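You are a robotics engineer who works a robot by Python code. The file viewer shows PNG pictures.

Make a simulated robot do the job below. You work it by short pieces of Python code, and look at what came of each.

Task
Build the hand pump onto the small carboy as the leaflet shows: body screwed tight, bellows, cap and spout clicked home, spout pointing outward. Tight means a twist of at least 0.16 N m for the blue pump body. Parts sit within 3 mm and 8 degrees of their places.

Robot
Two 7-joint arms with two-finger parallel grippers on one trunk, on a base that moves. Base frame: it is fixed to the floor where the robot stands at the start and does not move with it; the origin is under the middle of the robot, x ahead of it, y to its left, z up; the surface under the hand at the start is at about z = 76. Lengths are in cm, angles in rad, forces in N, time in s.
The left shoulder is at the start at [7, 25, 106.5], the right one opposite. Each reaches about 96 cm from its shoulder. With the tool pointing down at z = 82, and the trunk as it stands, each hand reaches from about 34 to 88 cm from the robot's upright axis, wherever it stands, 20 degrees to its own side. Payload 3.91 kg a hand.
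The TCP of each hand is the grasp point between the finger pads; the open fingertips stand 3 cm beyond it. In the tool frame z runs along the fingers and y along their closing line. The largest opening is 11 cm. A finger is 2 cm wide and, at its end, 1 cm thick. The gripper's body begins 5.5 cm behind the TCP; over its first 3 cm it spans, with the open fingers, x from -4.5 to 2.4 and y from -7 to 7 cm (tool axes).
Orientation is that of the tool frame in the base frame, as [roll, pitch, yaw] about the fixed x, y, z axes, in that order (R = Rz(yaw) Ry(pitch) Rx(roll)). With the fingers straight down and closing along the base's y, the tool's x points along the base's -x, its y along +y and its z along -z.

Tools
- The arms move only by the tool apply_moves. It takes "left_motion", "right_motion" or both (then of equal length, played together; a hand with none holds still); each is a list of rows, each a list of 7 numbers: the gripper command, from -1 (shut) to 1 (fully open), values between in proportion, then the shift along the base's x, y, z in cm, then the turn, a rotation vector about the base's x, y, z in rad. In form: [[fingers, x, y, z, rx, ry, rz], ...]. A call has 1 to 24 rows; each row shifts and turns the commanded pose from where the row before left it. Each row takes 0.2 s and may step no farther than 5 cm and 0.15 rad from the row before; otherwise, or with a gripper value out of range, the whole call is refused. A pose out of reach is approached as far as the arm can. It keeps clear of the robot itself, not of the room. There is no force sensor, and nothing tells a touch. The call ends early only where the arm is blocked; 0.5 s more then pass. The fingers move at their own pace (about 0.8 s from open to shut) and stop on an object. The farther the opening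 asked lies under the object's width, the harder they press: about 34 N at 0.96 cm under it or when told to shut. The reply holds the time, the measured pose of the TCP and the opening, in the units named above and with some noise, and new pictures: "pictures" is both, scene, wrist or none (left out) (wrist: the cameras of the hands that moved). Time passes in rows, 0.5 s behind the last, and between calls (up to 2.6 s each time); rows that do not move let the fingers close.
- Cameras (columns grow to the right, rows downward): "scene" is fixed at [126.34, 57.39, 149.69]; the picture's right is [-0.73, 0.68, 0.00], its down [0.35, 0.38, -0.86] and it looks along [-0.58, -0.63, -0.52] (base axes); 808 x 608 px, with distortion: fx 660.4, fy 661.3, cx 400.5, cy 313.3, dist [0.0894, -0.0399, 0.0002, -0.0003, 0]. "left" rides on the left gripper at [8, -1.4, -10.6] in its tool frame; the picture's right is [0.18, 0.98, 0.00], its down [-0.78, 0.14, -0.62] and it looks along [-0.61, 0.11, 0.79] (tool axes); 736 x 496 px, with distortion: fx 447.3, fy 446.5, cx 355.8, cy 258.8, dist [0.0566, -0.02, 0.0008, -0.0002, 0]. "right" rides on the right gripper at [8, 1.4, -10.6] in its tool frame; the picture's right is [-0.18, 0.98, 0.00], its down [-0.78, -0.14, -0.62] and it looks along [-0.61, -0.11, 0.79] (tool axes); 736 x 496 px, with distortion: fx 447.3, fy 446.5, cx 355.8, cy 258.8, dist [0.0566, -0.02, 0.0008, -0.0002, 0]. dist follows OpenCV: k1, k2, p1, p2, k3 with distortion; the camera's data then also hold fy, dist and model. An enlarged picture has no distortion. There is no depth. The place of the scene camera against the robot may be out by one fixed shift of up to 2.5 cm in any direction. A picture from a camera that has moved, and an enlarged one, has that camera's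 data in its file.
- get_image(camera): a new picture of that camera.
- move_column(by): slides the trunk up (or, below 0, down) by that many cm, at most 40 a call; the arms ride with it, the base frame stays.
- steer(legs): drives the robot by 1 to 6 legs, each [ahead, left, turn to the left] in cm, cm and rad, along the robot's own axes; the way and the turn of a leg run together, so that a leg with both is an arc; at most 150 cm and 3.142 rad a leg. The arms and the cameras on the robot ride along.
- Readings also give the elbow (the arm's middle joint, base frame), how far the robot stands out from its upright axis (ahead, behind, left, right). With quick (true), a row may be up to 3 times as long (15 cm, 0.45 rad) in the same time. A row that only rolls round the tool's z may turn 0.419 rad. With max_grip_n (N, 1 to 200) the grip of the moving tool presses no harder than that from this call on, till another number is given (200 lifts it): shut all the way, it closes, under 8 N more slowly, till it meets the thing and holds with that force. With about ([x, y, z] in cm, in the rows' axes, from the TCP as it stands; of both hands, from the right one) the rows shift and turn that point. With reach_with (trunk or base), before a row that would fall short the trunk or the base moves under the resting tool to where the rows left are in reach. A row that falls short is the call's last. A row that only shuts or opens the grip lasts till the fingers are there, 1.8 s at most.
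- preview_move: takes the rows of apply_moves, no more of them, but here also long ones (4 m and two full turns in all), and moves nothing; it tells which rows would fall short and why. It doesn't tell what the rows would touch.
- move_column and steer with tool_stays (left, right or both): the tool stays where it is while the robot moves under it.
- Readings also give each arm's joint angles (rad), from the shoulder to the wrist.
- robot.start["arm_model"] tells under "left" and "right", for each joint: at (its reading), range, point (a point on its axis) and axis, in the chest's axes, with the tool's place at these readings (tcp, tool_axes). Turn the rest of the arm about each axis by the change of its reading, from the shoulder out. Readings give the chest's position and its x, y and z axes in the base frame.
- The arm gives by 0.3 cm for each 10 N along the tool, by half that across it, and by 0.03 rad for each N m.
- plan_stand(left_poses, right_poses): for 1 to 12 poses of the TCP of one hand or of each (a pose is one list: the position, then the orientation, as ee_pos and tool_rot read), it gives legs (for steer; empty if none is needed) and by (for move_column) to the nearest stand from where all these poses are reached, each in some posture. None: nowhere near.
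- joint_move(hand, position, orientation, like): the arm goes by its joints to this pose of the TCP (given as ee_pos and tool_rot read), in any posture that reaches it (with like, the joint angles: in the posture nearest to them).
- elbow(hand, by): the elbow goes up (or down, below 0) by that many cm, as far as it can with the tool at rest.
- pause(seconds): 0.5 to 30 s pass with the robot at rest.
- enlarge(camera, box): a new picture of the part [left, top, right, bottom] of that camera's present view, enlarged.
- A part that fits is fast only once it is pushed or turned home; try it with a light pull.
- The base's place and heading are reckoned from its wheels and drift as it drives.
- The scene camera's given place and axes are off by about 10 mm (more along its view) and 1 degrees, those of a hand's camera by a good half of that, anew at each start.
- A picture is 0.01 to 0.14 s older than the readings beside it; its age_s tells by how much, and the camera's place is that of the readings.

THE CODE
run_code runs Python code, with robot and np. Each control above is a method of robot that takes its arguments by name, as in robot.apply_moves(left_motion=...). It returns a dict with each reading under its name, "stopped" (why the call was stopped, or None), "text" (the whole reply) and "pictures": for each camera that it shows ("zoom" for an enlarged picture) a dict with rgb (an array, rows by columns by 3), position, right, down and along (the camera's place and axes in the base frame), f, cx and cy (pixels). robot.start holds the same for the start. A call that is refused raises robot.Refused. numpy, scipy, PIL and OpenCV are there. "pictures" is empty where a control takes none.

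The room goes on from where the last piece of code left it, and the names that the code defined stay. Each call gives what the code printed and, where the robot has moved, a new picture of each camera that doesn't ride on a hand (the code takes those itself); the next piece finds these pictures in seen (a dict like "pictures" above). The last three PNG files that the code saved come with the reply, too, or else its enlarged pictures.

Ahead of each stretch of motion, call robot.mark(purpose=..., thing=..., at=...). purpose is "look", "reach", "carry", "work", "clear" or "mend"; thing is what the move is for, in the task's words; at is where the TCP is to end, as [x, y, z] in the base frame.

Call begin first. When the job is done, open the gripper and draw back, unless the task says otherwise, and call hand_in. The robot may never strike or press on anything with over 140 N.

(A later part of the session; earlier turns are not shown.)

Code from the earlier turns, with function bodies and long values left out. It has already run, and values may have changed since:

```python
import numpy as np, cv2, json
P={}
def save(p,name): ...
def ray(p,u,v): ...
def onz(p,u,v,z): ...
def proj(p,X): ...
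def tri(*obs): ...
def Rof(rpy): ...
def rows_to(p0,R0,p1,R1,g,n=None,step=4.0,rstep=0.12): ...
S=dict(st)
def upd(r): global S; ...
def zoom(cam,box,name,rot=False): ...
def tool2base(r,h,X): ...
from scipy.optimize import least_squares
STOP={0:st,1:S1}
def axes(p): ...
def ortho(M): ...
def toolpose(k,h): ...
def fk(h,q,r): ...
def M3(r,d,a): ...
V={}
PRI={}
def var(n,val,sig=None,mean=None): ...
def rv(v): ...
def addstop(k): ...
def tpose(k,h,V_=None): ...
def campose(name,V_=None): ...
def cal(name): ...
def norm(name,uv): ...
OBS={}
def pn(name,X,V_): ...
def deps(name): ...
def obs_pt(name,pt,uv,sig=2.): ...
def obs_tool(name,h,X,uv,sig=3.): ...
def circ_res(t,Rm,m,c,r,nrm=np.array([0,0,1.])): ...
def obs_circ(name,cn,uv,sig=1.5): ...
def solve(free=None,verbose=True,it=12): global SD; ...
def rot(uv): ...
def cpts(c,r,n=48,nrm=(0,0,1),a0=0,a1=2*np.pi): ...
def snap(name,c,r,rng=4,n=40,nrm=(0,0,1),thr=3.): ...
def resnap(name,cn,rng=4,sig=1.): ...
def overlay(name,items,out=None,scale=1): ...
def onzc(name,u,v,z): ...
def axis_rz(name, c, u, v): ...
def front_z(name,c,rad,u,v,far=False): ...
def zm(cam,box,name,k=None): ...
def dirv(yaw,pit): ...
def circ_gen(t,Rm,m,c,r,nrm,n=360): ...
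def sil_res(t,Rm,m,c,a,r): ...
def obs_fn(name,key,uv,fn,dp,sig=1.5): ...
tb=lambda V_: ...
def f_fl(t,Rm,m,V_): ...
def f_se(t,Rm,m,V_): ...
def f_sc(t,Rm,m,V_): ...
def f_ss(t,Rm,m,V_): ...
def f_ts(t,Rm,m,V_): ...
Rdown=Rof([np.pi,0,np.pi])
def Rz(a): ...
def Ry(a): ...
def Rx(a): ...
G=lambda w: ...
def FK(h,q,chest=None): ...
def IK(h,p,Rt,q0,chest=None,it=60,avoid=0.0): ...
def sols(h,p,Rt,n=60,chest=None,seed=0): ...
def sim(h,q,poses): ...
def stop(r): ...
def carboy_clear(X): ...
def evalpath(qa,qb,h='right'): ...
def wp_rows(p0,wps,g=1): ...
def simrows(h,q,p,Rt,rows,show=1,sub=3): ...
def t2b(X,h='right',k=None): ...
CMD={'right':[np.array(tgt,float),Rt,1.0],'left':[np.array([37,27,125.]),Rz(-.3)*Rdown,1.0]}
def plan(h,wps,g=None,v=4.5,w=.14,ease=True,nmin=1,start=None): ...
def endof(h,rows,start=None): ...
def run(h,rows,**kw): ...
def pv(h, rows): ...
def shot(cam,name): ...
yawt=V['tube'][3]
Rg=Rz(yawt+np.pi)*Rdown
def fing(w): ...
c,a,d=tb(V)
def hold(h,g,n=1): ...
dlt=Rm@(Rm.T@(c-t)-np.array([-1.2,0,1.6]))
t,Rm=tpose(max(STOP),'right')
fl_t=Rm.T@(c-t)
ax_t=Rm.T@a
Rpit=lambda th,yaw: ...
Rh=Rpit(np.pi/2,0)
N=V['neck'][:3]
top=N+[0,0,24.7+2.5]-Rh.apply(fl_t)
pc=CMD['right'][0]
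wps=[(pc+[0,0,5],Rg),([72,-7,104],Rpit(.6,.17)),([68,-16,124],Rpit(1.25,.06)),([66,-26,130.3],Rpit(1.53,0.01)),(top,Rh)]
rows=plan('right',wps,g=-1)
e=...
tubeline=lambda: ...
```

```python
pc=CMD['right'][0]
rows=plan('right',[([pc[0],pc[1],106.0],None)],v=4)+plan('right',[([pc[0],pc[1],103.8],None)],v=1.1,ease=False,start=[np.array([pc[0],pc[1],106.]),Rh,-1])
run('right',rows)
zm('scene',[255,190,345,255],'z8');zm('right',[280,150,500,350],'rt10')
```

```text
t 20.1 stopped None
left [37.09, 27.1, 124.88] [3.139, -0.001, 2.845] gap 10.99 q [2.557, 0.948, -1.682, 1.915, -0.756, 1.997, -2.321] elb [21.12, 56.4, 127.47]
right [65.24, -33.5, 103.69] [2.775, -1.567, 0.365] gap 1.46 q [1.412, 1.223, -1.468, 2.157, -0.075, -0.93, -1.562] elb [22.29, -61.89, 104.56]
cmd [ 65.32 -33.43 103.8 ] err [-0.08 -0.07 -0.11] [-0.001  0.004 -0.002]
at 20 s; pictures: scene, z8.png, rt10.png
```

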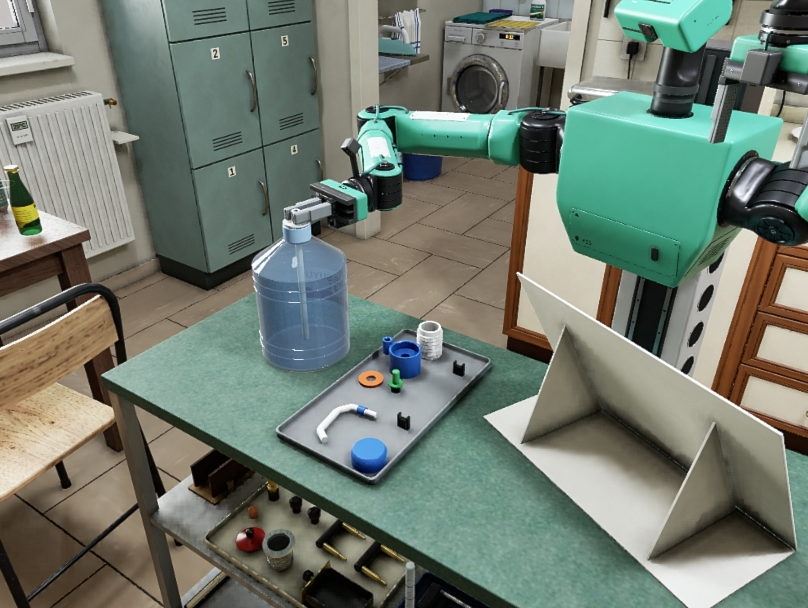

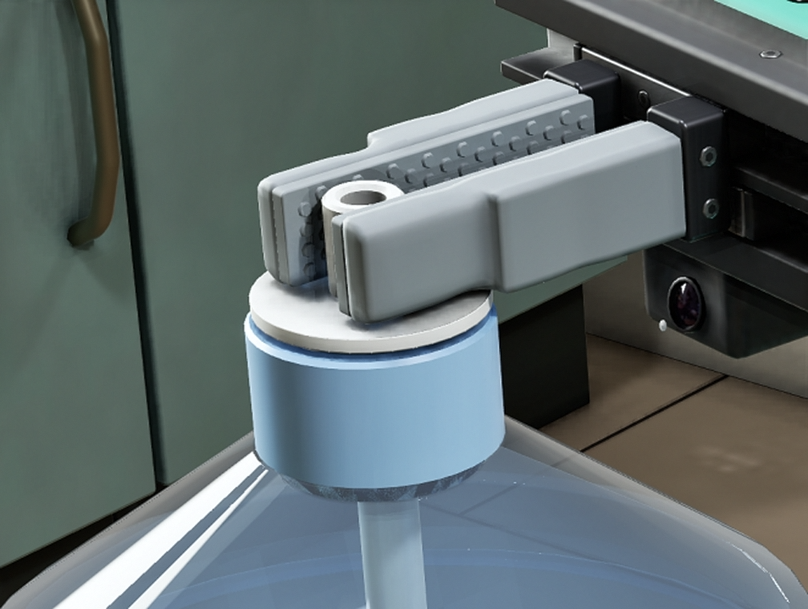

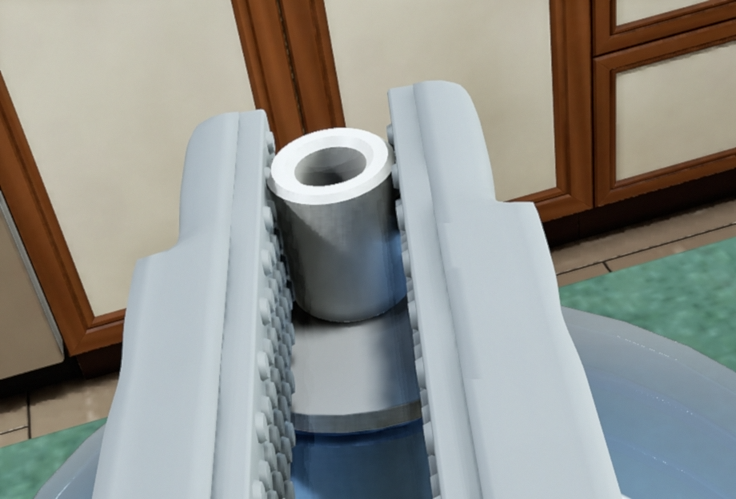

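```python
def plane(name,a,b):
    o,r1=ray(cal(name),*a);o,r2=ray(cal(name),*b);n=np.cross(r1,r2);return o,n/np.linalg.norm(n)
ta=np.array([np.cos(yawt),np.sin(yawt),0]);tl=np.array([-ta[1],ta[0],0]);Gc=V['gask'][:3]
for zz in (77,77.3,77.6,77.9):
    print(zz,[round(float((onzc(n,*uv,zz)-Gc)@tl),2) for n,uv in [('rt1',(53,0)),('rt1',(120,490)),('z1',(5,416)),('z1',(205,243)),('right3',(722,230)),('right3',(680,335))]])
print('floor edge',[round(float((onzc(n,*uv,76.4)-Gc)@tl),2) for n,uv in [('rt1',(102,250)),('z1',(100,362)),('right3',(700,232))]])
for n in('valve','body','sock','bell','collar'): print(n,(V[n][:3]-Gc)@ta,(V[n][:3]-Gc)@tl)
print('carboy',(N-Gc)@ta,(N-Gc)@tl)
p=cal('rt7');zs=77.1
for uv in [(140,450),(262,422),(352,400),(410,382),(520,250),(534,0)]: print(uv,onz(p,*uv,zs))
for uv in [(209.6+170/5,455/5-.4),(209.6+122/5,530/5-.4),(209.6+188/5,730/5-.4),(209.6+275/5,768/5-.4)]: print(onzc('left0',*uv,77.05))
zm('scene',[300,120,420,230],'zh')
```

```text
77 [-4.07, -4.05, -3.57, -4.21, -4.5, -4.4]
77.3 [-4.16, -4.14, -3.31, -3.95, -4.25, -4.16]
77.6 [-4.24, -4.23, -3.05, -3.68, -4.0, -3.91]
77.9 [-4.33, -4.32, -2.78, -3.41, -3.76, -3.67]
floor edge [-3.45, -3.32, -3.94]
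valve -0.26559000674035227 5.337760672648947
body -6.376130594691957 3.145294716378537
sock -6.495753571566905 -0.8165523104583808
bell -13.541237661880805 3.9388772123501092
collar 8.442119950513758 4.474795556197196
carboy -1.8904915403314508 -17.108756974687804
(140, 450) [71.511 -7.43  77.1  ]
(262, 422) [72.171 -9.558 77.1  ]
(352, 400) [ 72.67  -11.073  77.1  ]
(410, 382) [ 73.058 -12.002  77.1  ]
(520, 250) [ 75.473 -12.989  77.1  ]
(534, 0) [ 79.099 -11.662  77.1  ]
[ 72.865 -11.879  77.05 ]
[ 75.151 -13.131  77.05 ]
[ 80.707 -11.204  77.05 ]
[81.436 -8.655 77.05 ]
at 20 s; pictures: zh.png
```

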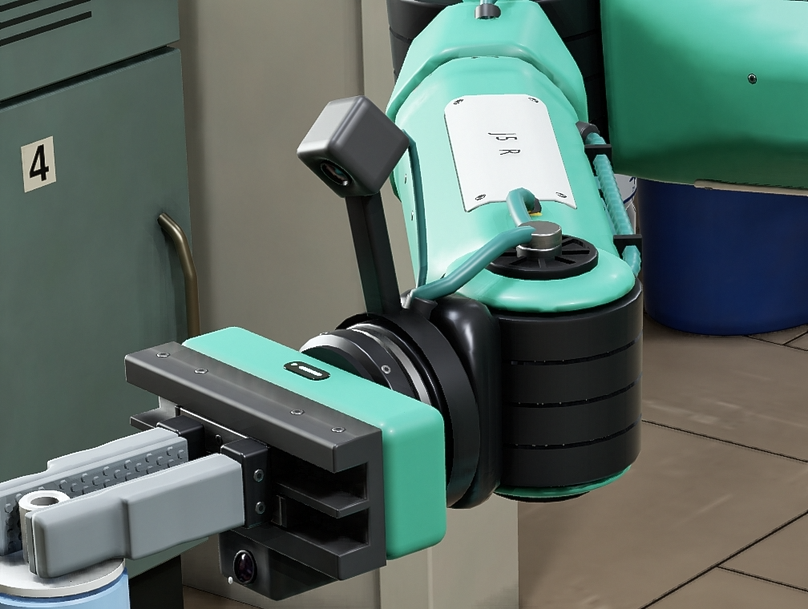

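```python
q=np.array(S['right_joint angles']);x,Rm,J,Pn=FK('right',q);print(J[3:,5]/30,Pn[5],Pn[3],Pn[4],J[3:,4]/30)
sg=np.sign(J[5,5])
def cdist(X,top=104.6,rtop=2.5):
    r=np.hypot(X[:,0]-N[0],X[:,1]-N[1]);z=X[:,2]
    prof=np.array([(8.6,zz) for zz in np.arange(76,95.1,.5)]+[(8.6-6.1*s_,95.2+4.5*s_) for s_ in np.linspace(0,1,16)]+[(rtop,zz) for zz in np.arange(99.7,top+.01,.4)]+[(rr,top) for rr in np.arange(0,rtop,.4)])
    d=np.hypot(r[:,None]-prof[:,0],z[:,None]-prof[:,1]).min(1)
    inside=(z<top)&(r<np.interp(z,[76,95.2,99.7,200],[8.6,8.6,rtop,rtop]))
    return np.where(inside,-d,d)
def armclear(q,h='right',top=104.6,rtop=2.5,w=5.5):
    x,Rm,J,Pn=FK(h,q);n6=sg*J[3:,5]/30;wr=Pn[5];u=Pn[4]-wr;u/=np.linalg.norm(u)
    S_=[(wr+u*s_,4.8) for s_ in np.arange(0,36,2)]+[(wr+u*s_+4.2*n6,3.8) for s_ in np.arange(0,16,2)]+[(wr-3*n6,4.2)]
    arm=min(cdist(np.array([c_]),top,rtop)[0]-r_ for c_,r_ in S_)
    Hp=[[xx,yy,zz] for xx in(-2.4,2.4) for yy in np.linspace(-7,7,8) for zz in(-5.5,-10)]+[[-4.5,yy,-5.5] for yy in(-2.5,0,2.5)]
    hand=cdist(x+np.array(Hp)@Rm.T,top,rtop).min()
    cam=cdist((x+Rm@[9,.9,-11.2])[None],top,rtop)[0]-2.6
    fi=cdist(x+np.array([[xx,yy*(w/2+1),3] for xx in(-1,1) for yy in(-1,1)])@Rm.T,top,rtop).min()
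    return np.round([arm,hand,cam,fi],1)
gp=np.r_[Gc[:2],79.55]
for yaw in (2.7,3.0,3.36,3.7):
  print('yaw',yaw)
  for seed in ([1.3,.5,-1.4,1.4,1.5,-1.5,-2.4],[1.7,.5,-1.9,1.4,1.9,-1.2,-2.4],[1.95,.35,-2.25,1.4,2.3,-1.,-2.6]):
    qq,e,el=IK('right',gp,Rz(yaw)*Rdown,seed);print('  ',qq,round(e,2),el,armclear(qq))
```

```text
[-0.002  0.011  1.   ] [ 45.92  -33.348 104.176] [ 22.236 -61.838 104.625] [ 30.906 -53.529 104.389] [ 0.597  0.802 -0.008]
yaw 2.7
   [ 1.343  0.559 -1.442  1.486  1.382 -1.562 -1.784] 0.01 [ 41.046 -44.451  99.264] [-1.5  1.5  2.5  4.9]
   [ 1.746  0.493 -2.067  1.486  1.778 -1.18  -1.788] 0.01 [ 42.557 -42.291 112.261] [1.5 1.5 2.6 4.9]
   [ 1.948  0.344 -2.428  1.486  2.091 -0.941 -1.892] 0.0 [ 42.825 -37.156 119.533] [2.5 1.5 2.5 4.9]
yaw 3.0
   [ 1.351  0.56  -1.454  1.486  1.389 -1.555 -2.083] 0.02 [ 41.083 -44.48   99.517] [-1.4  1.3  5.2  4.7]
   [ 1.733  0.499 -2.045  1.486  1.762 -1.194 -2.085] 0.02 [ 42.521 -42.498 111.82 ] [1.5 1.3 5.2 4.7]
   [ 1.982  0.304 -2.499  1.486  2.17  -0.894 -2.229] 0.0 [ 42.798 -35.721 120.84 ] [2.6 1.3 5.2 4.7]
yaw 3.36
   [ 1.356  0.56  -1.462  1.486  1.394 -1.55  -2.442] 0.0 [ 41.11  -44.491  99.672] [-1.4  1.5  8.3  4.8]
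   [ 1.712  0.508 -2.012  1.486  1.739 -1.215 -2.441] 0.01 [ 42.469 -42.788 111.121] [1.4 1.5 8.3 4.8]
   [ 1.953  0.339 -2.438  1.486  2.102 -0.935 -2.557] 0.0 [ 42.823 -36.958 119.726] [2.6 1.5 8.3 4.8]
yaw 3.7
   [ 1.361  0.561 -1.469  1.486  1.399 -1.546 -2.781] 0.0 [ 41.133 -44.506  99.831] [-1.4  1.3 10.8  4.8]
   [ 1.694  0.515 -1.983  1.486  1.719 -1.234 -2.778] 0.0 [ 42.419 -43.022 110.518] [ 1.3  1.3 10.8  4.8]
   [ 1.922  0.371 -2.377  1.486  2.038 -0.976 -2.869] 0.0 [ 42.826 -38.098 118.558] [ 2.5  1.3 10.8  4.8]
at 20 s; pictures: none, as the robot has not moved
```

```python
def simc(h,rows,q=None,start=None,show=2,**kw):
    q=np.array(S[h+'_joint angles']) if q is None else q
    e=CMD[h] if start is None else start
    for i,r_ in enumerate(rows):
        q,_,_=simrows(h,q,e[0],e[1],[r_],show=0);e=endof(h,[r_],e)
        if i%show==0 or i==len(rows)-1:
            x,Rm,J,Pn=FK(h,q);print(i,e[0],q,Pn[3].round(0),round(float(np.linalg.norm(x-e[0])),2),armclear(q,h,**kw))
    return q,e
Rgk=Rz(2.7)*Rdown
pc=CMD['right'][0]
wps=[(pc+[-1.5,0,2.5],Rh),([61,-27,110],Rpit(1.1,-.1)),([63,-18.5,108],Rpit(.45,-.3)),(np.r_[Gc[:2],97],Rgk)]
rows=plan('right',wps,g=G(5.3))
qq,e=simc('right',rows+[[G(5.3),0,0,-4.4,0,0,0]]*4)
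```

```text
0 [ 64.017 -33.43  105.998] [ 1.447  1.242 -1.456  2.186 -0.015 -0.941 -1.597] [ 22. -62. 105.] 0.01 [11.3  5.  13.2  1.3]
2 [ 61.744 -30.769 109.084] [ 1.633  1.173 -1.428  2.234  0.48  -1.182 -1.83 ] [ 24. -61. 108.] 0.0 [18.4  9.5 17.2  2.8]
4 [ 61.011 -26.503 109.993] [ 1.742  1.005 -1.399  2.169  0.815 -1.447 -1.877] [ 30. -58. 111.] 0.0 [21.2 11.9 19.   4.2]
6 [ 61.567 -22.727 109.573] [ 1.782  0.841 -1.382  2.023  1.063 -1.622 -1.839] [ 34. -53. 113.] 0.0 [20.8 12.9 19.1  6.1]
8 [ 62.574 -19.425 108.571] [ 1.785  0.698 -1.371  1.836  1.27  -1.741 -1.807] [ 38. -49. 114.] 0.0 [18.8 12.6 18.5  8. ]
10 [ 63.61  -17.547 105.946] [ 1.742  0.609 -1.361  1.661  1.441 -1.803 -1.782] [ 40. -46. 113.] 0.01 [15.5 10.8 15.7  8.7]
12 [ 64.865 -16.423  98.678] [ 1.623  0.56  -1.371  1.514  1.557 -1.789 -1.764] [ 42. -44. 109.] 0.02 [ 7.9  7.7 10.   4.8]
14 [ 65.137 -16.324  92.6  ] [ 1.538  0.562 -1.4    1.502  1.536 -1.722 -1.765] [ 42. -45. 106.] 0.02 [3.3 3.2 7.4 4.9]
16 [ 65.137 -16.324  83.8  ] [ 1.423  0.567 -1.455  1.504  1.448 -1.599 -1.772] [ 41. -45. 102.] 0.02 [1.3 1.5 2.5 4.9]
17 [ 65.137 -16.324  79.4  ] [ 1.367  0.561 -1.482  1.486  1.404 -1.537 -1.781] [ 41. -45. 100.] 0.02 [-1.4  1.5  2.5  4.9]
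at 20 s; pictures: none, as the robot has not moved
```

```python
robot.mark(purpose='clear',thing='tube in the carboy',at=[61,-27,110])
run('right',hold('right',G(5.3)))
robot.mark(purpose='reach',thing='orange gasket',at=[65.1,-16.3,79.5])
if pv('right',rows):
    run('right',rows)
    r=robot.elbow(hand='right',by=13);print(r['text']);stop(r)
    shot('right','right5');zm('scene',[255,190,345,255],'z9')
    simc('right',[[G(5.3),0,0,-4.4,0,0,0]]*4,show=1)
```

```text
t 20.9 stopped None
left [37.08, 27.11, 124.87] [3.139, -0.001, 2.845] gap 10.99 q [2.557, 0.948, -1.682, 1.915, -0.756, 1.997, -2.321] elb [21.12, 56.4, 127.47]
right [65.21, -33.53, 103.67] [-1.613, -1.565, -1.525] gap 5.27 q [1.407, 1.225, -1.466, 2.157, -0.086, -0.93, -1.552] elb [22.47, -61.98, 104.29]
cmd [ 65.32 -33.43 103.8 ] err [-0.11 -0.1  -0.13] [0.006 0.    0.004]
every row is in reach
t 24.2 stopped None
left [36.97, 27.29, 125.08] [3.139, -0.001, 2.845] gap 10.99 q [2.571, 0.944, -1.689, 1.906, -0.75, 2.0, -2.325] elb [20.75, 56.31, 127.25]
right [65.0, -16.31, 96.71] [-3.141, 0.002, -0.443] gap 5.27 q [1.621, 0.559, -1.398, 1.499, 1.599, -1.772, -1.751] elb [41.7, -44.47, 108.74]
cmd [ 65.137 -16.324  97.   ] err [-0.137  0.014 -0.29 ] [ 0.001  0.002 -0.001]
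t: 25.6
left_ee_pos: [37.13, 27.26, 124.9]
left_tool_rot: [3.139, -0.001, 2.845]
left_finger_gap: 10.99
left_joint angles: [2.562, 0.944, -1.681, 1.908, -0.752, 2.002, -2.321]
left_elbow: [21.08, 56.32, 127.34]
right_ee_pos: [65.03, -16.29, 96.74]
right_tool_rot: [-3.141, 0.002, -0.441]
right_finger_gap: 5.27
right_joint angles: [2.016, 0.513, -2.0, 1.501, 1.972, -1.41, -1.829]
right_elbow: [39.65, -43.24, 120.79]
trunk travel left (down, up): [-50.0, 44.0]
robot x, y, heading: [0.18, -0.12, 0.003]
stands out: [74.4, 29.0, 63.8, 51.5]
chest position: [0.41, -0.0, 106.52]
chest axes: [[1.0, -0.0001, -0.0037], [0.0001, 1.0, -0.0004], [0.0037, 0.0004, 1.0]]
t 25.6 stopped None
left [37.13, 27.26, 124.9] [3.139, -0.001, 2.845] gap 10.99 q [2.562, 0.944, -1.681, 1.908, -0.752, 2.002, -2.321] elb [21.08, 56.32, 127.34]
right [65.03, -16.29, 96.74] [-3.141, 0.002, -0.441] gap 5.27 q [2.016, 0.513, -2.0, 1.501, 1.972, -1.41, -1.829] elb [39.65, -43.24, 120.79]
0 [ 65.137 -16.324  92.6  ] [ 1.952  0.513 -2.03   1.507  1.931 -1.344 -1.825] [ 40. -43. 119.] 0.0 [7.3 3.2 7.4 4.9]
1 [ 65.137 -16.324  88.2  ] [ 1.895  0.508 -2.057  1.515  1.888 -1.278 -1.811] [ 41. -43. 117.] 0.0 [4.4 1.5 4.  4.9]
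2 [ 65.137 -16.324  83.8  ] [ 1.835  0.499 -2.083  1.51   1.846 -1.214 -1.799] [ 42. -42. 115.] 0.0 [2.2 1.5 2.5 4.9]
3 [ 65.137 -16.324  79.4  ] [ 1.772  0.484 -2.109  1.492  1.806 -1.153 -1.792] [ 43. -42. 113.] 0.0 [1.5 1.5 2.5 4.9]
at 26 s; pictures: scene, right5.png, z9.png
```

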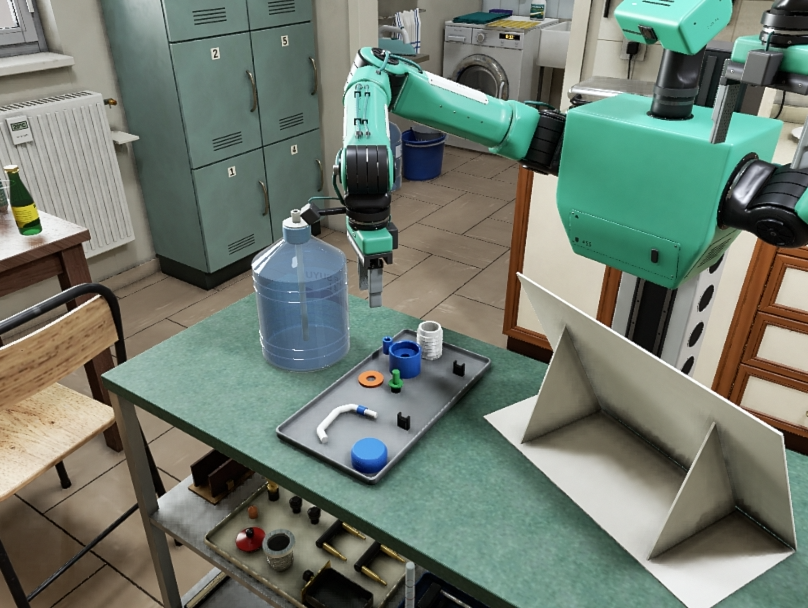

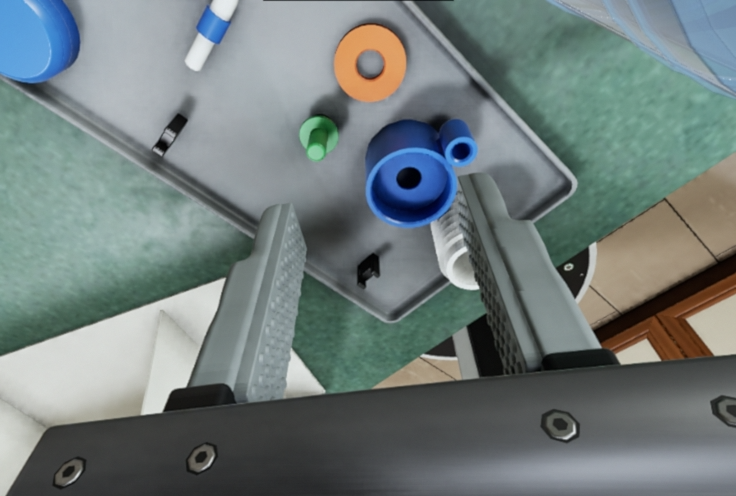

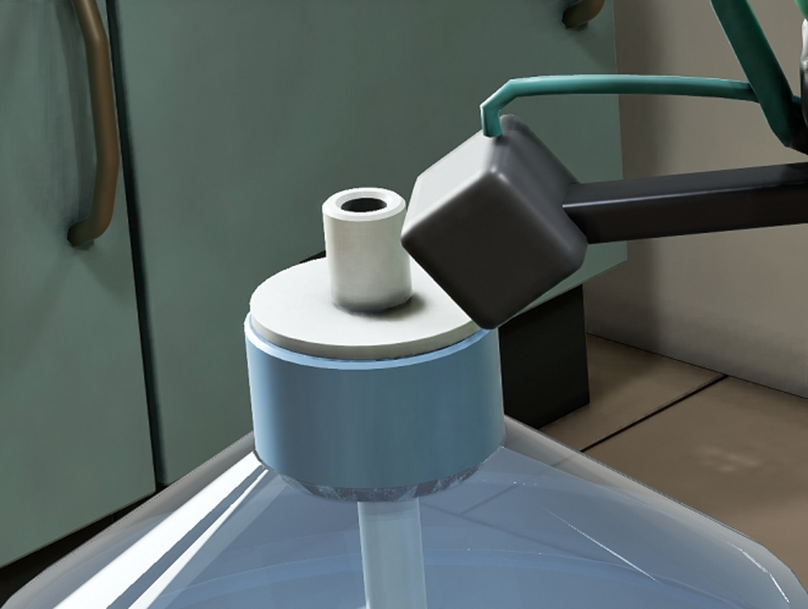

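```python
zm('right',[280,10,490,240],'rt11');zm('scene',[345,255,425,320],'sf3')
print(resnap('rt11','gask',4),resnap('rt11','body',4))
print(proj(cal('rt11'),[V['valve'],V['sock']]));print(proj(cal('sf3'),t2b(fing(5.27+.16))))
solve(verbose=False);print(V['gask'],V['body'],V[f'n_right{max(STOP)}'])
overlay('rt11',[cpts(V['gask'],V['gask'][3]),cpts(V['body'],V['body'][3]),V['valve'],V['sock']])
```

```text
39 35
[[214.704 310.764]
 [531.273 312.555]]
[[355.23  456.623]
 [245.737 473.589]
 [273.069 316.041]
 [167.493 331.691]]
bad []
[ 65.138 -16.347  76.945   2.251] [ 58.226 -14.686  80.963   2.947] [-0.006  0.049  0.023  0.001  0.    -0.   ]
at 26 s; pictures: rt11.png, sf3.png, rt11_o.png
```

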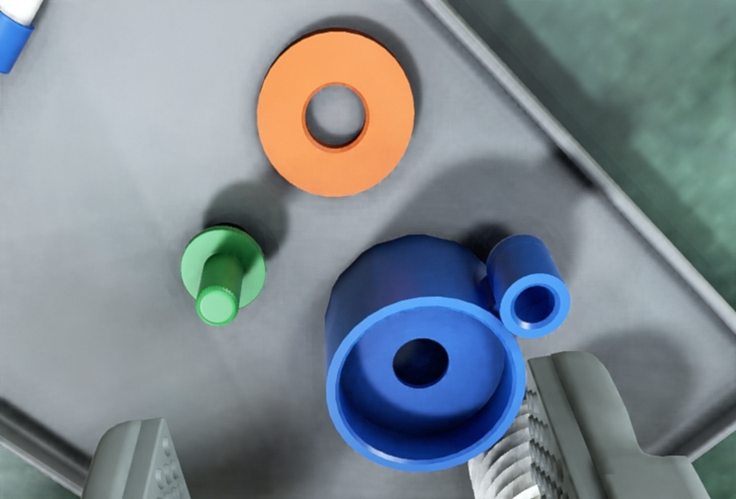

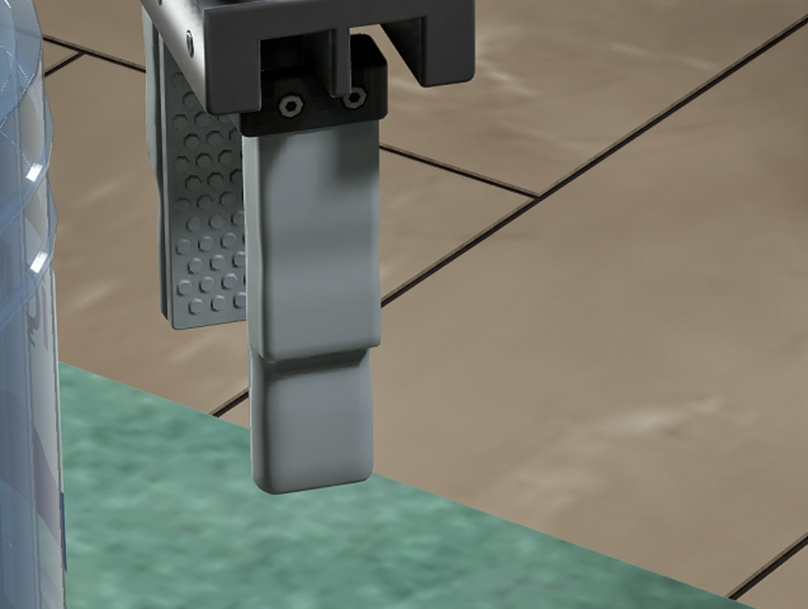

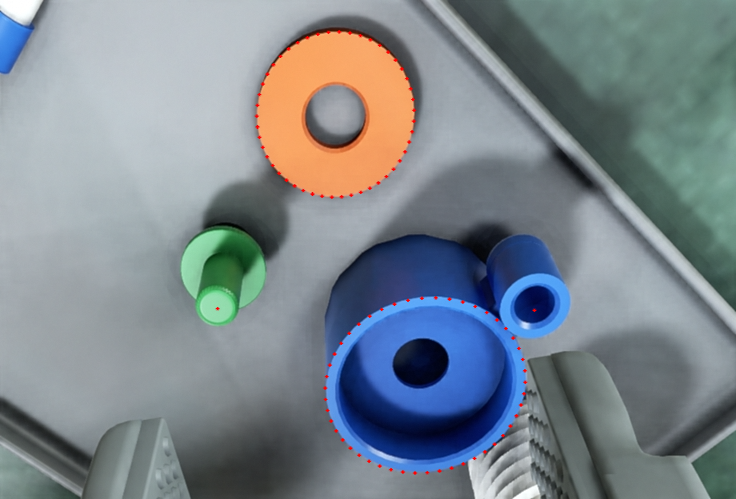

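```python
obs_pt('rt11','valve',(217,305));obs_pt('rt11','sock',(535,305))
obs_tool('sf3','right',[1,5.27/2,3],(173,331),2);obs_tool('rt11','right',[1,-5.27/2,3],(163,418),2);obs_tool('rt11','right',[1,5.27/2,3],(526,360),2)
solve(verbose=False)
Gc=V['gask'][:3].copy()
def cur(h='right'): return tpose(max(STOP),h)
def goto_rel(X,h='right'):
    return CMD[h][0]+np.array(X)-cur(h)[0]
rows=plan('right',[(goto_rel(np.r_[Gc[:2],81.6]),None)],v=4)
run('right',rows)
zm('right',[230,100,530,300],'rt12');zm('scene',[325,335,425,410],'z10')
print(resnap('rt12','gask',8));solve(verbose=False)
t,Rm=cur();print('gasket in tool',Rm.T@(V['gask'][:3]-t),V['gask'])
overlay('rt12',[cpts(V['gask'],V['gask'][3])]);overlay('z10',[cpts(V['gask'],V['gask'][3]),t2b(fing(5.43))])
```

```text
bad []
t 27.2 stopped None
left [37.08, 27.27, 124.91] [3.139, -0.001, 2.845] gap 10.99 q [2.562, 0.946, -1.681, 1.909, -0.752, 2.002, -2.321] elb [21.08, 56.32, 127.34]
right [65.29, -16.56, 81.66] [-3.141, 0.001, -0.441] gap 5.27 q [1.815, 0.497, -2.094, 1.51, 1.824, -1.187, -1.792] elb [42.27, -42.84, 114.35]
cmd [ 65.262 -16.442  81.838] err [ 0.028 -0.118 -0.178] [0.001 0.001 0.001]
40
bad []
gasket in tool [-0.263 -0.137  4.69 ] [ 65.13  -16.34   76.954   2.25 ]
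at 27 s; pictures: scene, z10.png, rt12_o.png, z10_o.png
```

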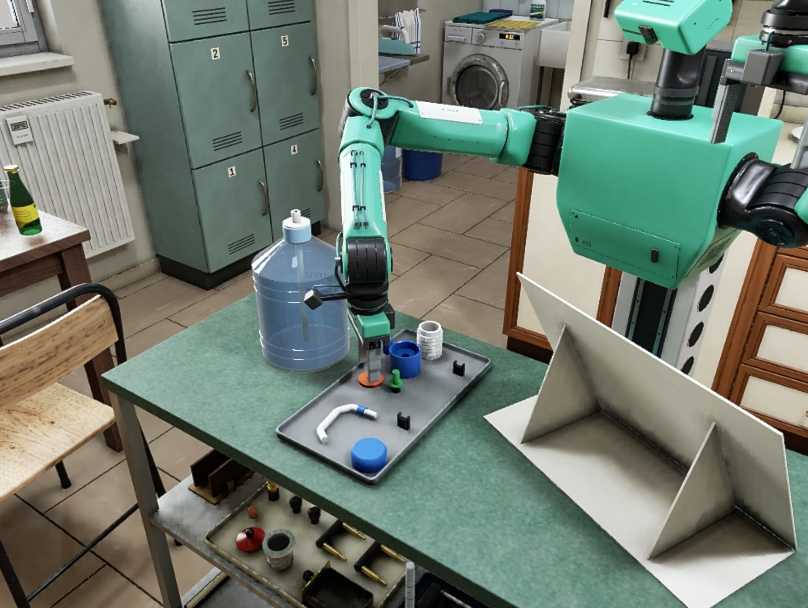

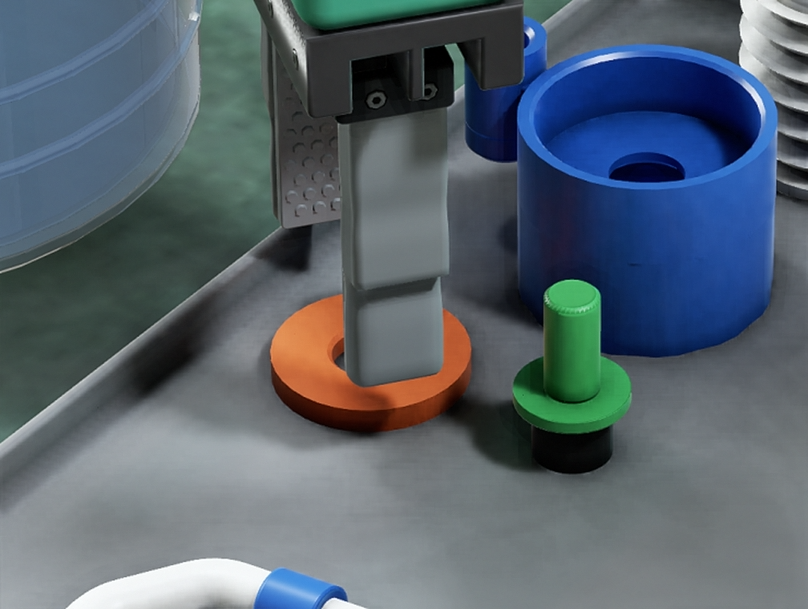

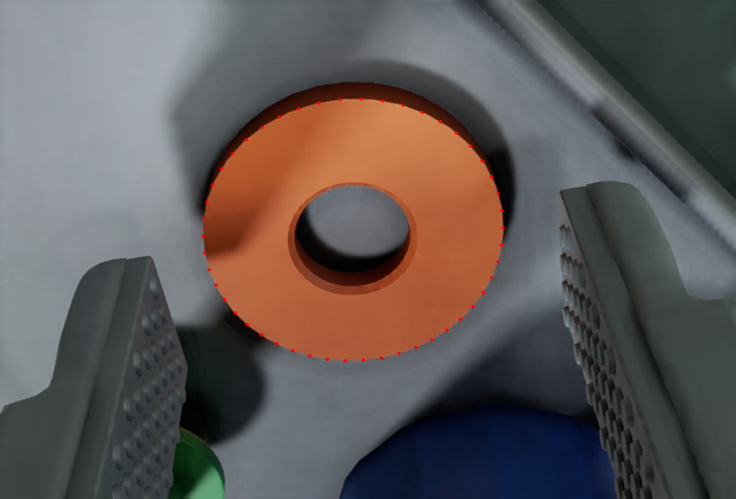

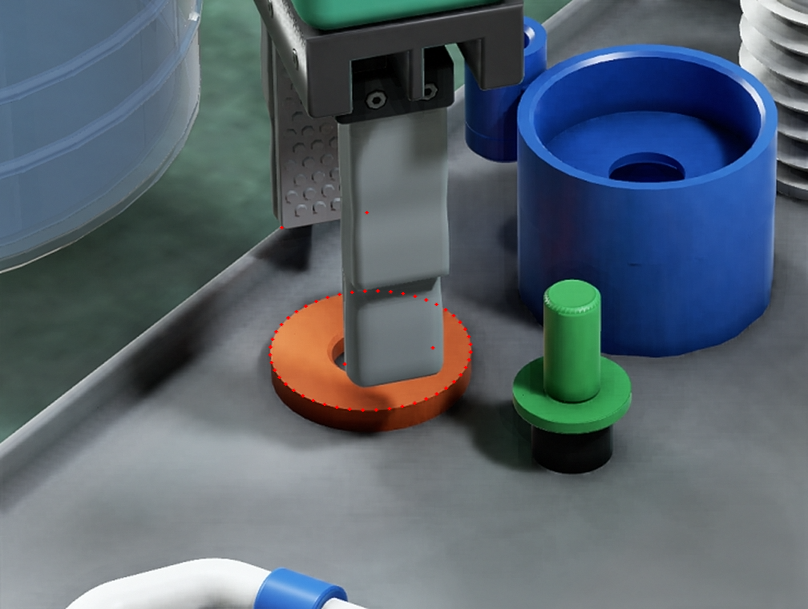

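```python
dlt=Rm@(Rm.T@(V['gask'][:3]-t)-np.array([0,0,2.5]))
rows=plan('right',[(CMD['right'][0]+dlt,None)],v=1.2,ease=False)
run('right',rows+hold('right',G(5.3))+hold('right',-1),max_grip_n=15)
zm('right',[230,120,530,320],'rt13');zm('scene',[325,335,425,410],'z11')
```

```text
t 28.7 stopped None
left [37.1, 27.27, 124.91] [3.139, -0.001, 2.845] gap 10.99 q [2.562, 0.944, -1.681, 1.908, -0.752, 2.002, -2.321] elb [21.08, 56.32, 127.34]
right [65.21, -16.28, 79.38] [3.14, 0.004, -0.441] gap 4.35 q [1.787, 0.482, -2.114, 1.501, 1.813, -1.154, -1.784] elb [42.66, -42.1, 113.28]
cmd [ 65.081 -16.204  79.648] err [ 0.129 -0.076 -0.268] [0.    0.004 0.001]
at 29 s; pictures: scene, rt13.png, z11.png
```

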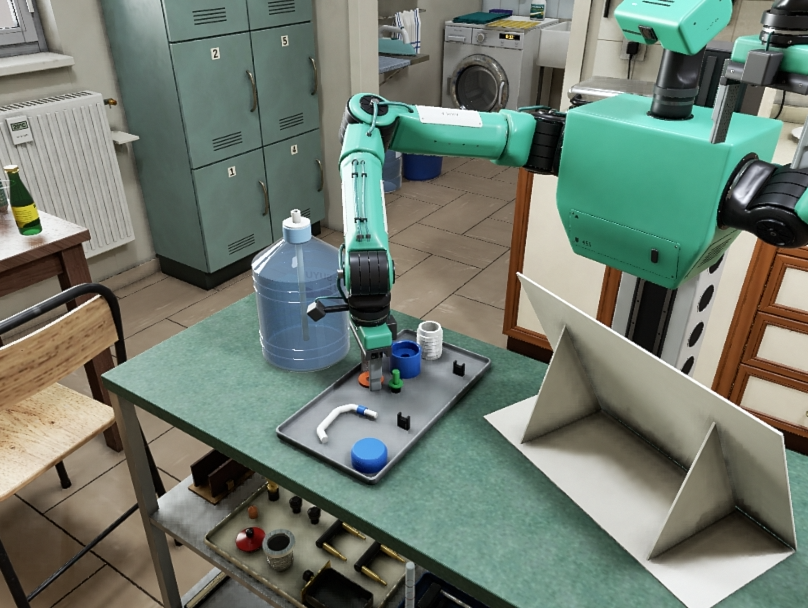

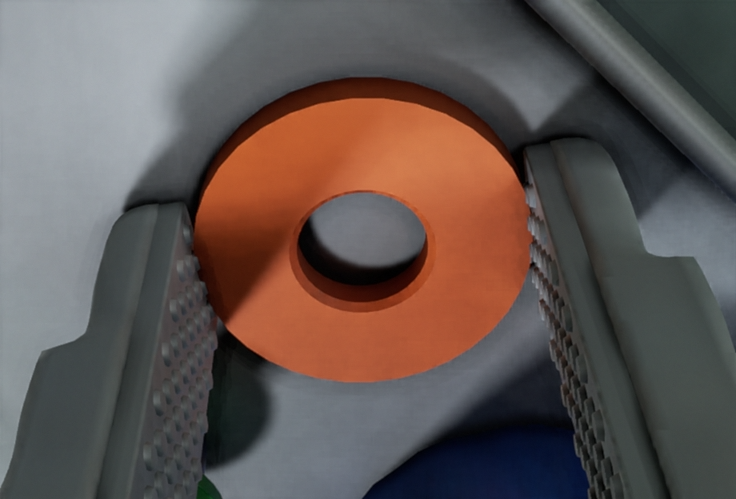

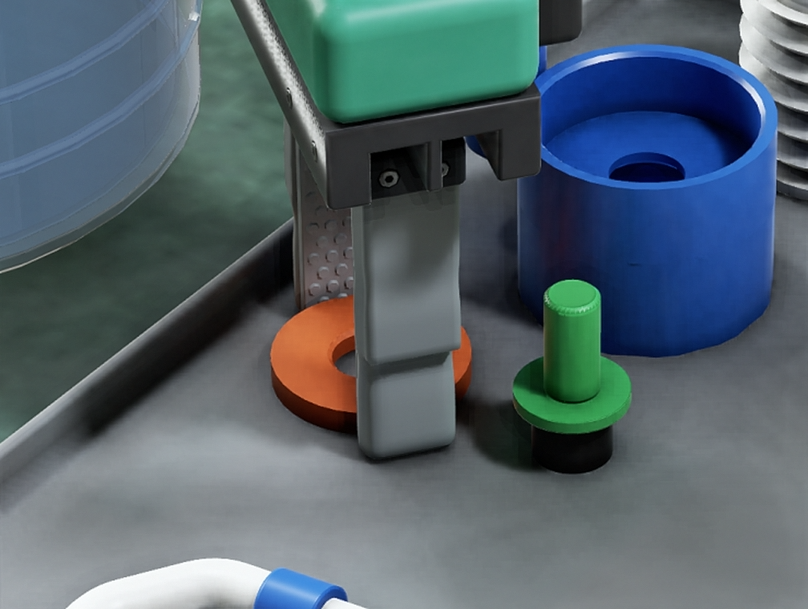

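```python
robot.mark(purpose='carry',thing='orange gasket onto the stub',at=[67.06,-33.43,105.5])
pc=CMD['right'][0]
wps=[(pc+[0,.3,14],None),([65.4,-18.5,105],None),([66.3,-26,110.2],None),([N[0],N[1],109.3],None)]
rows=plan('right',wps,g=-1)
simc('right',rows,show=1)
if pv('right',rows):
    run('right',rows)
    zm('right',[230,100,530,320],'rt14');zm('scene',[250,170,340,245],'z12')
```

```text
0 [ 65.081 -16.068  82.214] [ 1.817  0.488 -2.099  1.506  1.837 -1.187 -1.793] [ 42. -42. 115.] 0.01 [2.  1.8 2.8 5.2]
1 [ 65.081 -15.944  86.494] [ 1.877  0.497 -2.073  1.516  1.878 -1.248 -1.801] [ 42. -42. 117.] 0.02 [3.7 1.9 3.4 5.3]
2 [ 65.081 -15.906  90.776] [ 1.934  0.503 -2.047  1.512  1.92  -1.311 -1.814] [ 41. -43. 119.] 0.02 [6.3 2.2 6.1 5.4]
3 [ 65.087 -15.954  95.057] [ 1.987  0.505 -2.021  1.496  1.961 -1.377 -1.831] [ 40. -43. 120.] 0.0 [9.3 5.4 9.1 5.3]
4 [ 65.165 -16.58   99.289] [ 2.039  0.511 -1.997  1.469  1.999 -1.445 -1.859] [ 39. -43. 122.] 0.0 [12.4  7.4 10.   4.8]
5 [ 65.314 -17.794 103.389] [ 2.087  0.521 -1.978  1.43   2.031 -1.514 -1.897] [ 38. -43. 124.] 0.0 [15.3  7.6 11.6  6.2]
6 [ 65.586 -20.006 107.   ] [ 2.127  0.542 -1.967  1.384  2.051 -1.582 -1.951] [ 37. -44. 125.] 0.0 [17.9  8.9 13.4  7.4]
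7 [ 66.003 -23.426 109.51 ] [ 2.155  0.578 -1.966  1.337  2.053 -1.638 -2.023] [ 36. -45. 125.] 0.0 [19.4 10.4 14.7  4.4]
8 [ 66.47 -27.57 110.19] [ 2.164  0.628 -1.977  1.304  2.035 -1.667 -2.1  ] [ 35. -47. 125.] 0.0 [19.5 11.1 14.9  2.6]
9 [ 66.897 -31.801 109.752] [ 2.16   0.681 -1.992  1.278  2.009 -1.678 -2.176] [ 34. -49. 124.] 0.0 [18.9 10.7 14.7  2.2]
10 [ 67.055 -33.445 109.3  ] [ 2.156  0.702 -1.999  1.269  1.998 -1.677 -2.206] [ 34. -49. 124.] 0.0 [18.5 10.2 14.6  2.3]
every row is in reach
t 31.4 stopped None
left [37.1, 27.22, 124.93] [3.139, -0.001, 2.845] gap 10.99 q [2.56, 0.946, -1.681, 1.909, -0.752, 2.002, -2.321] elb [21.08, 56.32, 127.34]
right [67.06, -33.46, 109.24] [3.14, 0.004, -0.441] gap 4.35 q [2.168, 0.705, -2.0, 1.283, 2.0, -1.679, -2.197] elb [33.31, -49.72, 123.62]
cmd [ 67.055 -33.445 109.3  ] err [ 0.005 -0.015 -0.06 ] [0.    0.004 0.001]
at 31 s; pictures: scene, rt14.png, z12.png
```

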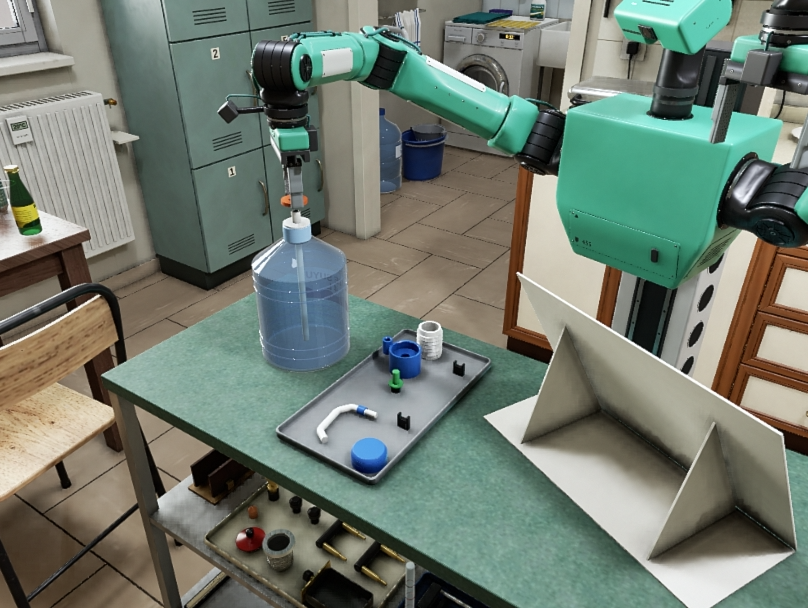

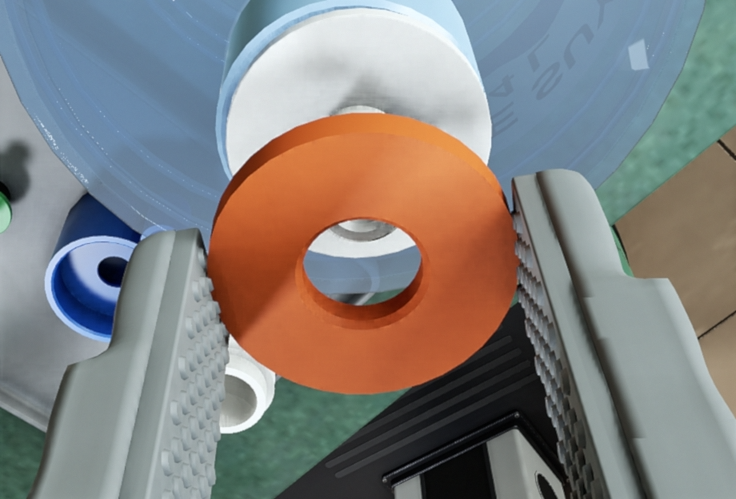

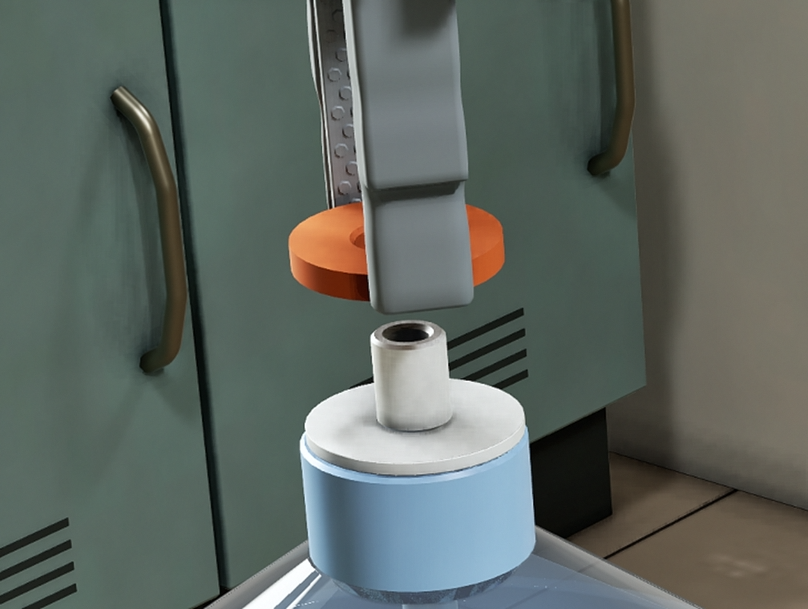

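```python
def rsnap(name,cn,rng=5,n=72,keep=1.6,sig=1.,box=None):
    uv=snap(name,V[cn][:3],V[cn][3],rng,n)
    if box is not None: uv=uv[np.array([bool(box(*q)) for q in uv])]
    m=norm(name,uv);t,Rm=campose(name);f=P[name]['f']
    # robust local 2-D fit to throw out foreign edges
    c=V[cn].copy();fn=lambda x:circ_res(t,Rm,m,c[:3]+[x[0],x[1],0],c[3]+x[2])*f
    x=least_squares(lambda x:np.r_[fn(x),x[2]*30],np.zeros(3),loss='cauchy',f_scale=.7).x
    ok=np.abs(fn(x))<keep;obs_circ(name,cn,uv[ok],sig);return int(ok.sum()),len(uv)
var('flange',[N[0],N[1],102.45,2.32]);PRI['flange']=(V['flange'].copy(),np.array([9,9,.3,.03]))
t,Rm=cur();var('gh',np.r_[t+Rm@[0,0,2.45],2.25]);PRI['gh']=(V['gh'].copy(),np.array([9,9,.3,.02]))
obs_circ('z12','flange',[(305,428),(340,390),(480,383),(525,420),(480,452),(400,464)],2)
obs_circ('rt14','flange',[(227,130),(265,45),(360,8),(460,48),(491,125)],2)
obs_circ('z12','gh',[(289,247),(320,212),(503,232),(340,275)],2)
obs_circ('rt14','gh',[(360,133),(250,180),(212,270),(360,393),(490,330),(470,180)],2)
solve(verbose=False)
for n,c_ in [('z12','flange'),('rt14','flange'),('z12','gh'),('rt14','gh')]: print(rsnap(n,c_))
var('stub',[N[0],N[1],104.45]);obs_pt('z12','stub',(408,332),1.5);obs_pt('z9','stub',(364,204),1.5)
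OBS['stubfl']=(lambda V_:(V_['stub']-V_['flange'][:3]-[0,0,2])/.03,['stub','flange'])
solve(verbose=False)
print(V['flange'],V['stub'],V['neck'],V['gh']);t,Rm=cur();print('gh tool',Rm.T@(V['gh'][:3]-t),V[f'n_right{max(STOP)}'])
overlay('rt14',[cpts(V['gh'],V['gh'][3]),cpts(V['flange'],V['flange'][3]),cpts(V['stub'],.7,20)]);overlay('z12',[cpts(V['gh'],V['gh'][3]),cpts(V['flange'],V['flange'][3]),cpts(V['stub'],.7,20)])
```

```text
bad [(('rt14', 'gh'), 1.8)]
(60, 64)
(35, 51)
(50, 61)
(64, 70)
bad []
[ 66.988 -33.476 102.503   2.351] [ 66.981 -33.466 104.492] [ 67.057 -33.447 102.194   1.989] [ 67.086 -33.465 106.735   2.25 ]
gh tool [ 0.054 -0.009  2.509] [-0.015  0.008  0.005  0.     0.    -0.   ]
at 31 s; pictures: rt14_o.png, z12_o.png
```

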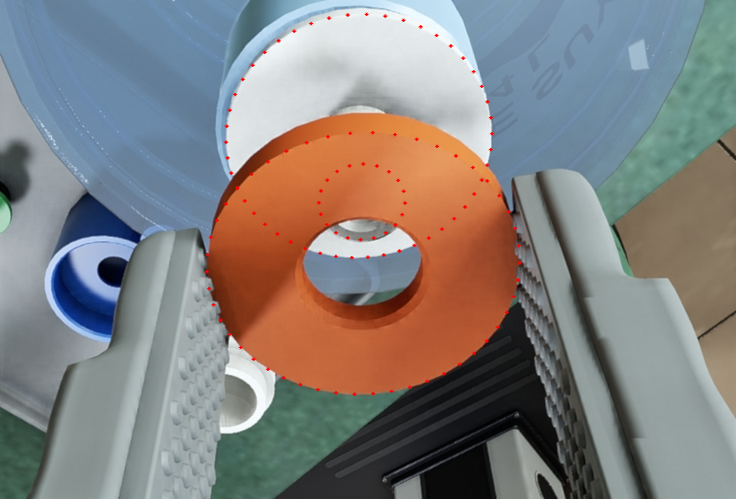

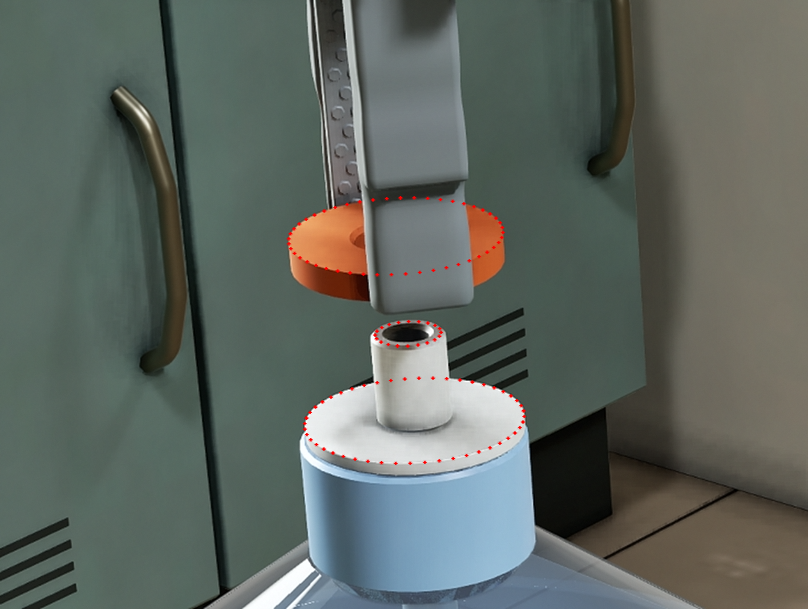

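```python
dxy=V['stub'][:2]-V['gh'][:2]
rows=[[-1,*dxy,-1.0,0,0,0],[-1,0,0,-.7,0,0,0],[-1,0,0,-.7,0,0,0],[-1,0,0,-.7,0,0,0],[-1,0,0,-.47,0,0,0]]
run('right',rows)
zm('right',[230,100,530,320],'rt15');zm('scene',[250,170,340,245],'z13')
```

```text
t 32.6 stopped None
left [36.92, 27.23, 124.94] [3.139, -0.001, 2.845] gap 10.99 q [2.56, 0.946, -1.681, 1.909, -0.752, 2.002, -2.321] elb [21.08, 56.32, 127.34]
right [66.91, -33.5, 105.75] [3.14, 0.004, -0.441] gap 4.35 q [2.122, 0.735, -1.998, 1.337, 1.969, -1.63, -2.173] elb [33.74, -50.79, 122.16]
cmd [ 66.951 -33.445 105.73 ] err [-0.041 -0.055  0.02 ] [0.    0.004 0.001]
at 33 s; pictures: scene, rt15.png, z13.png
```

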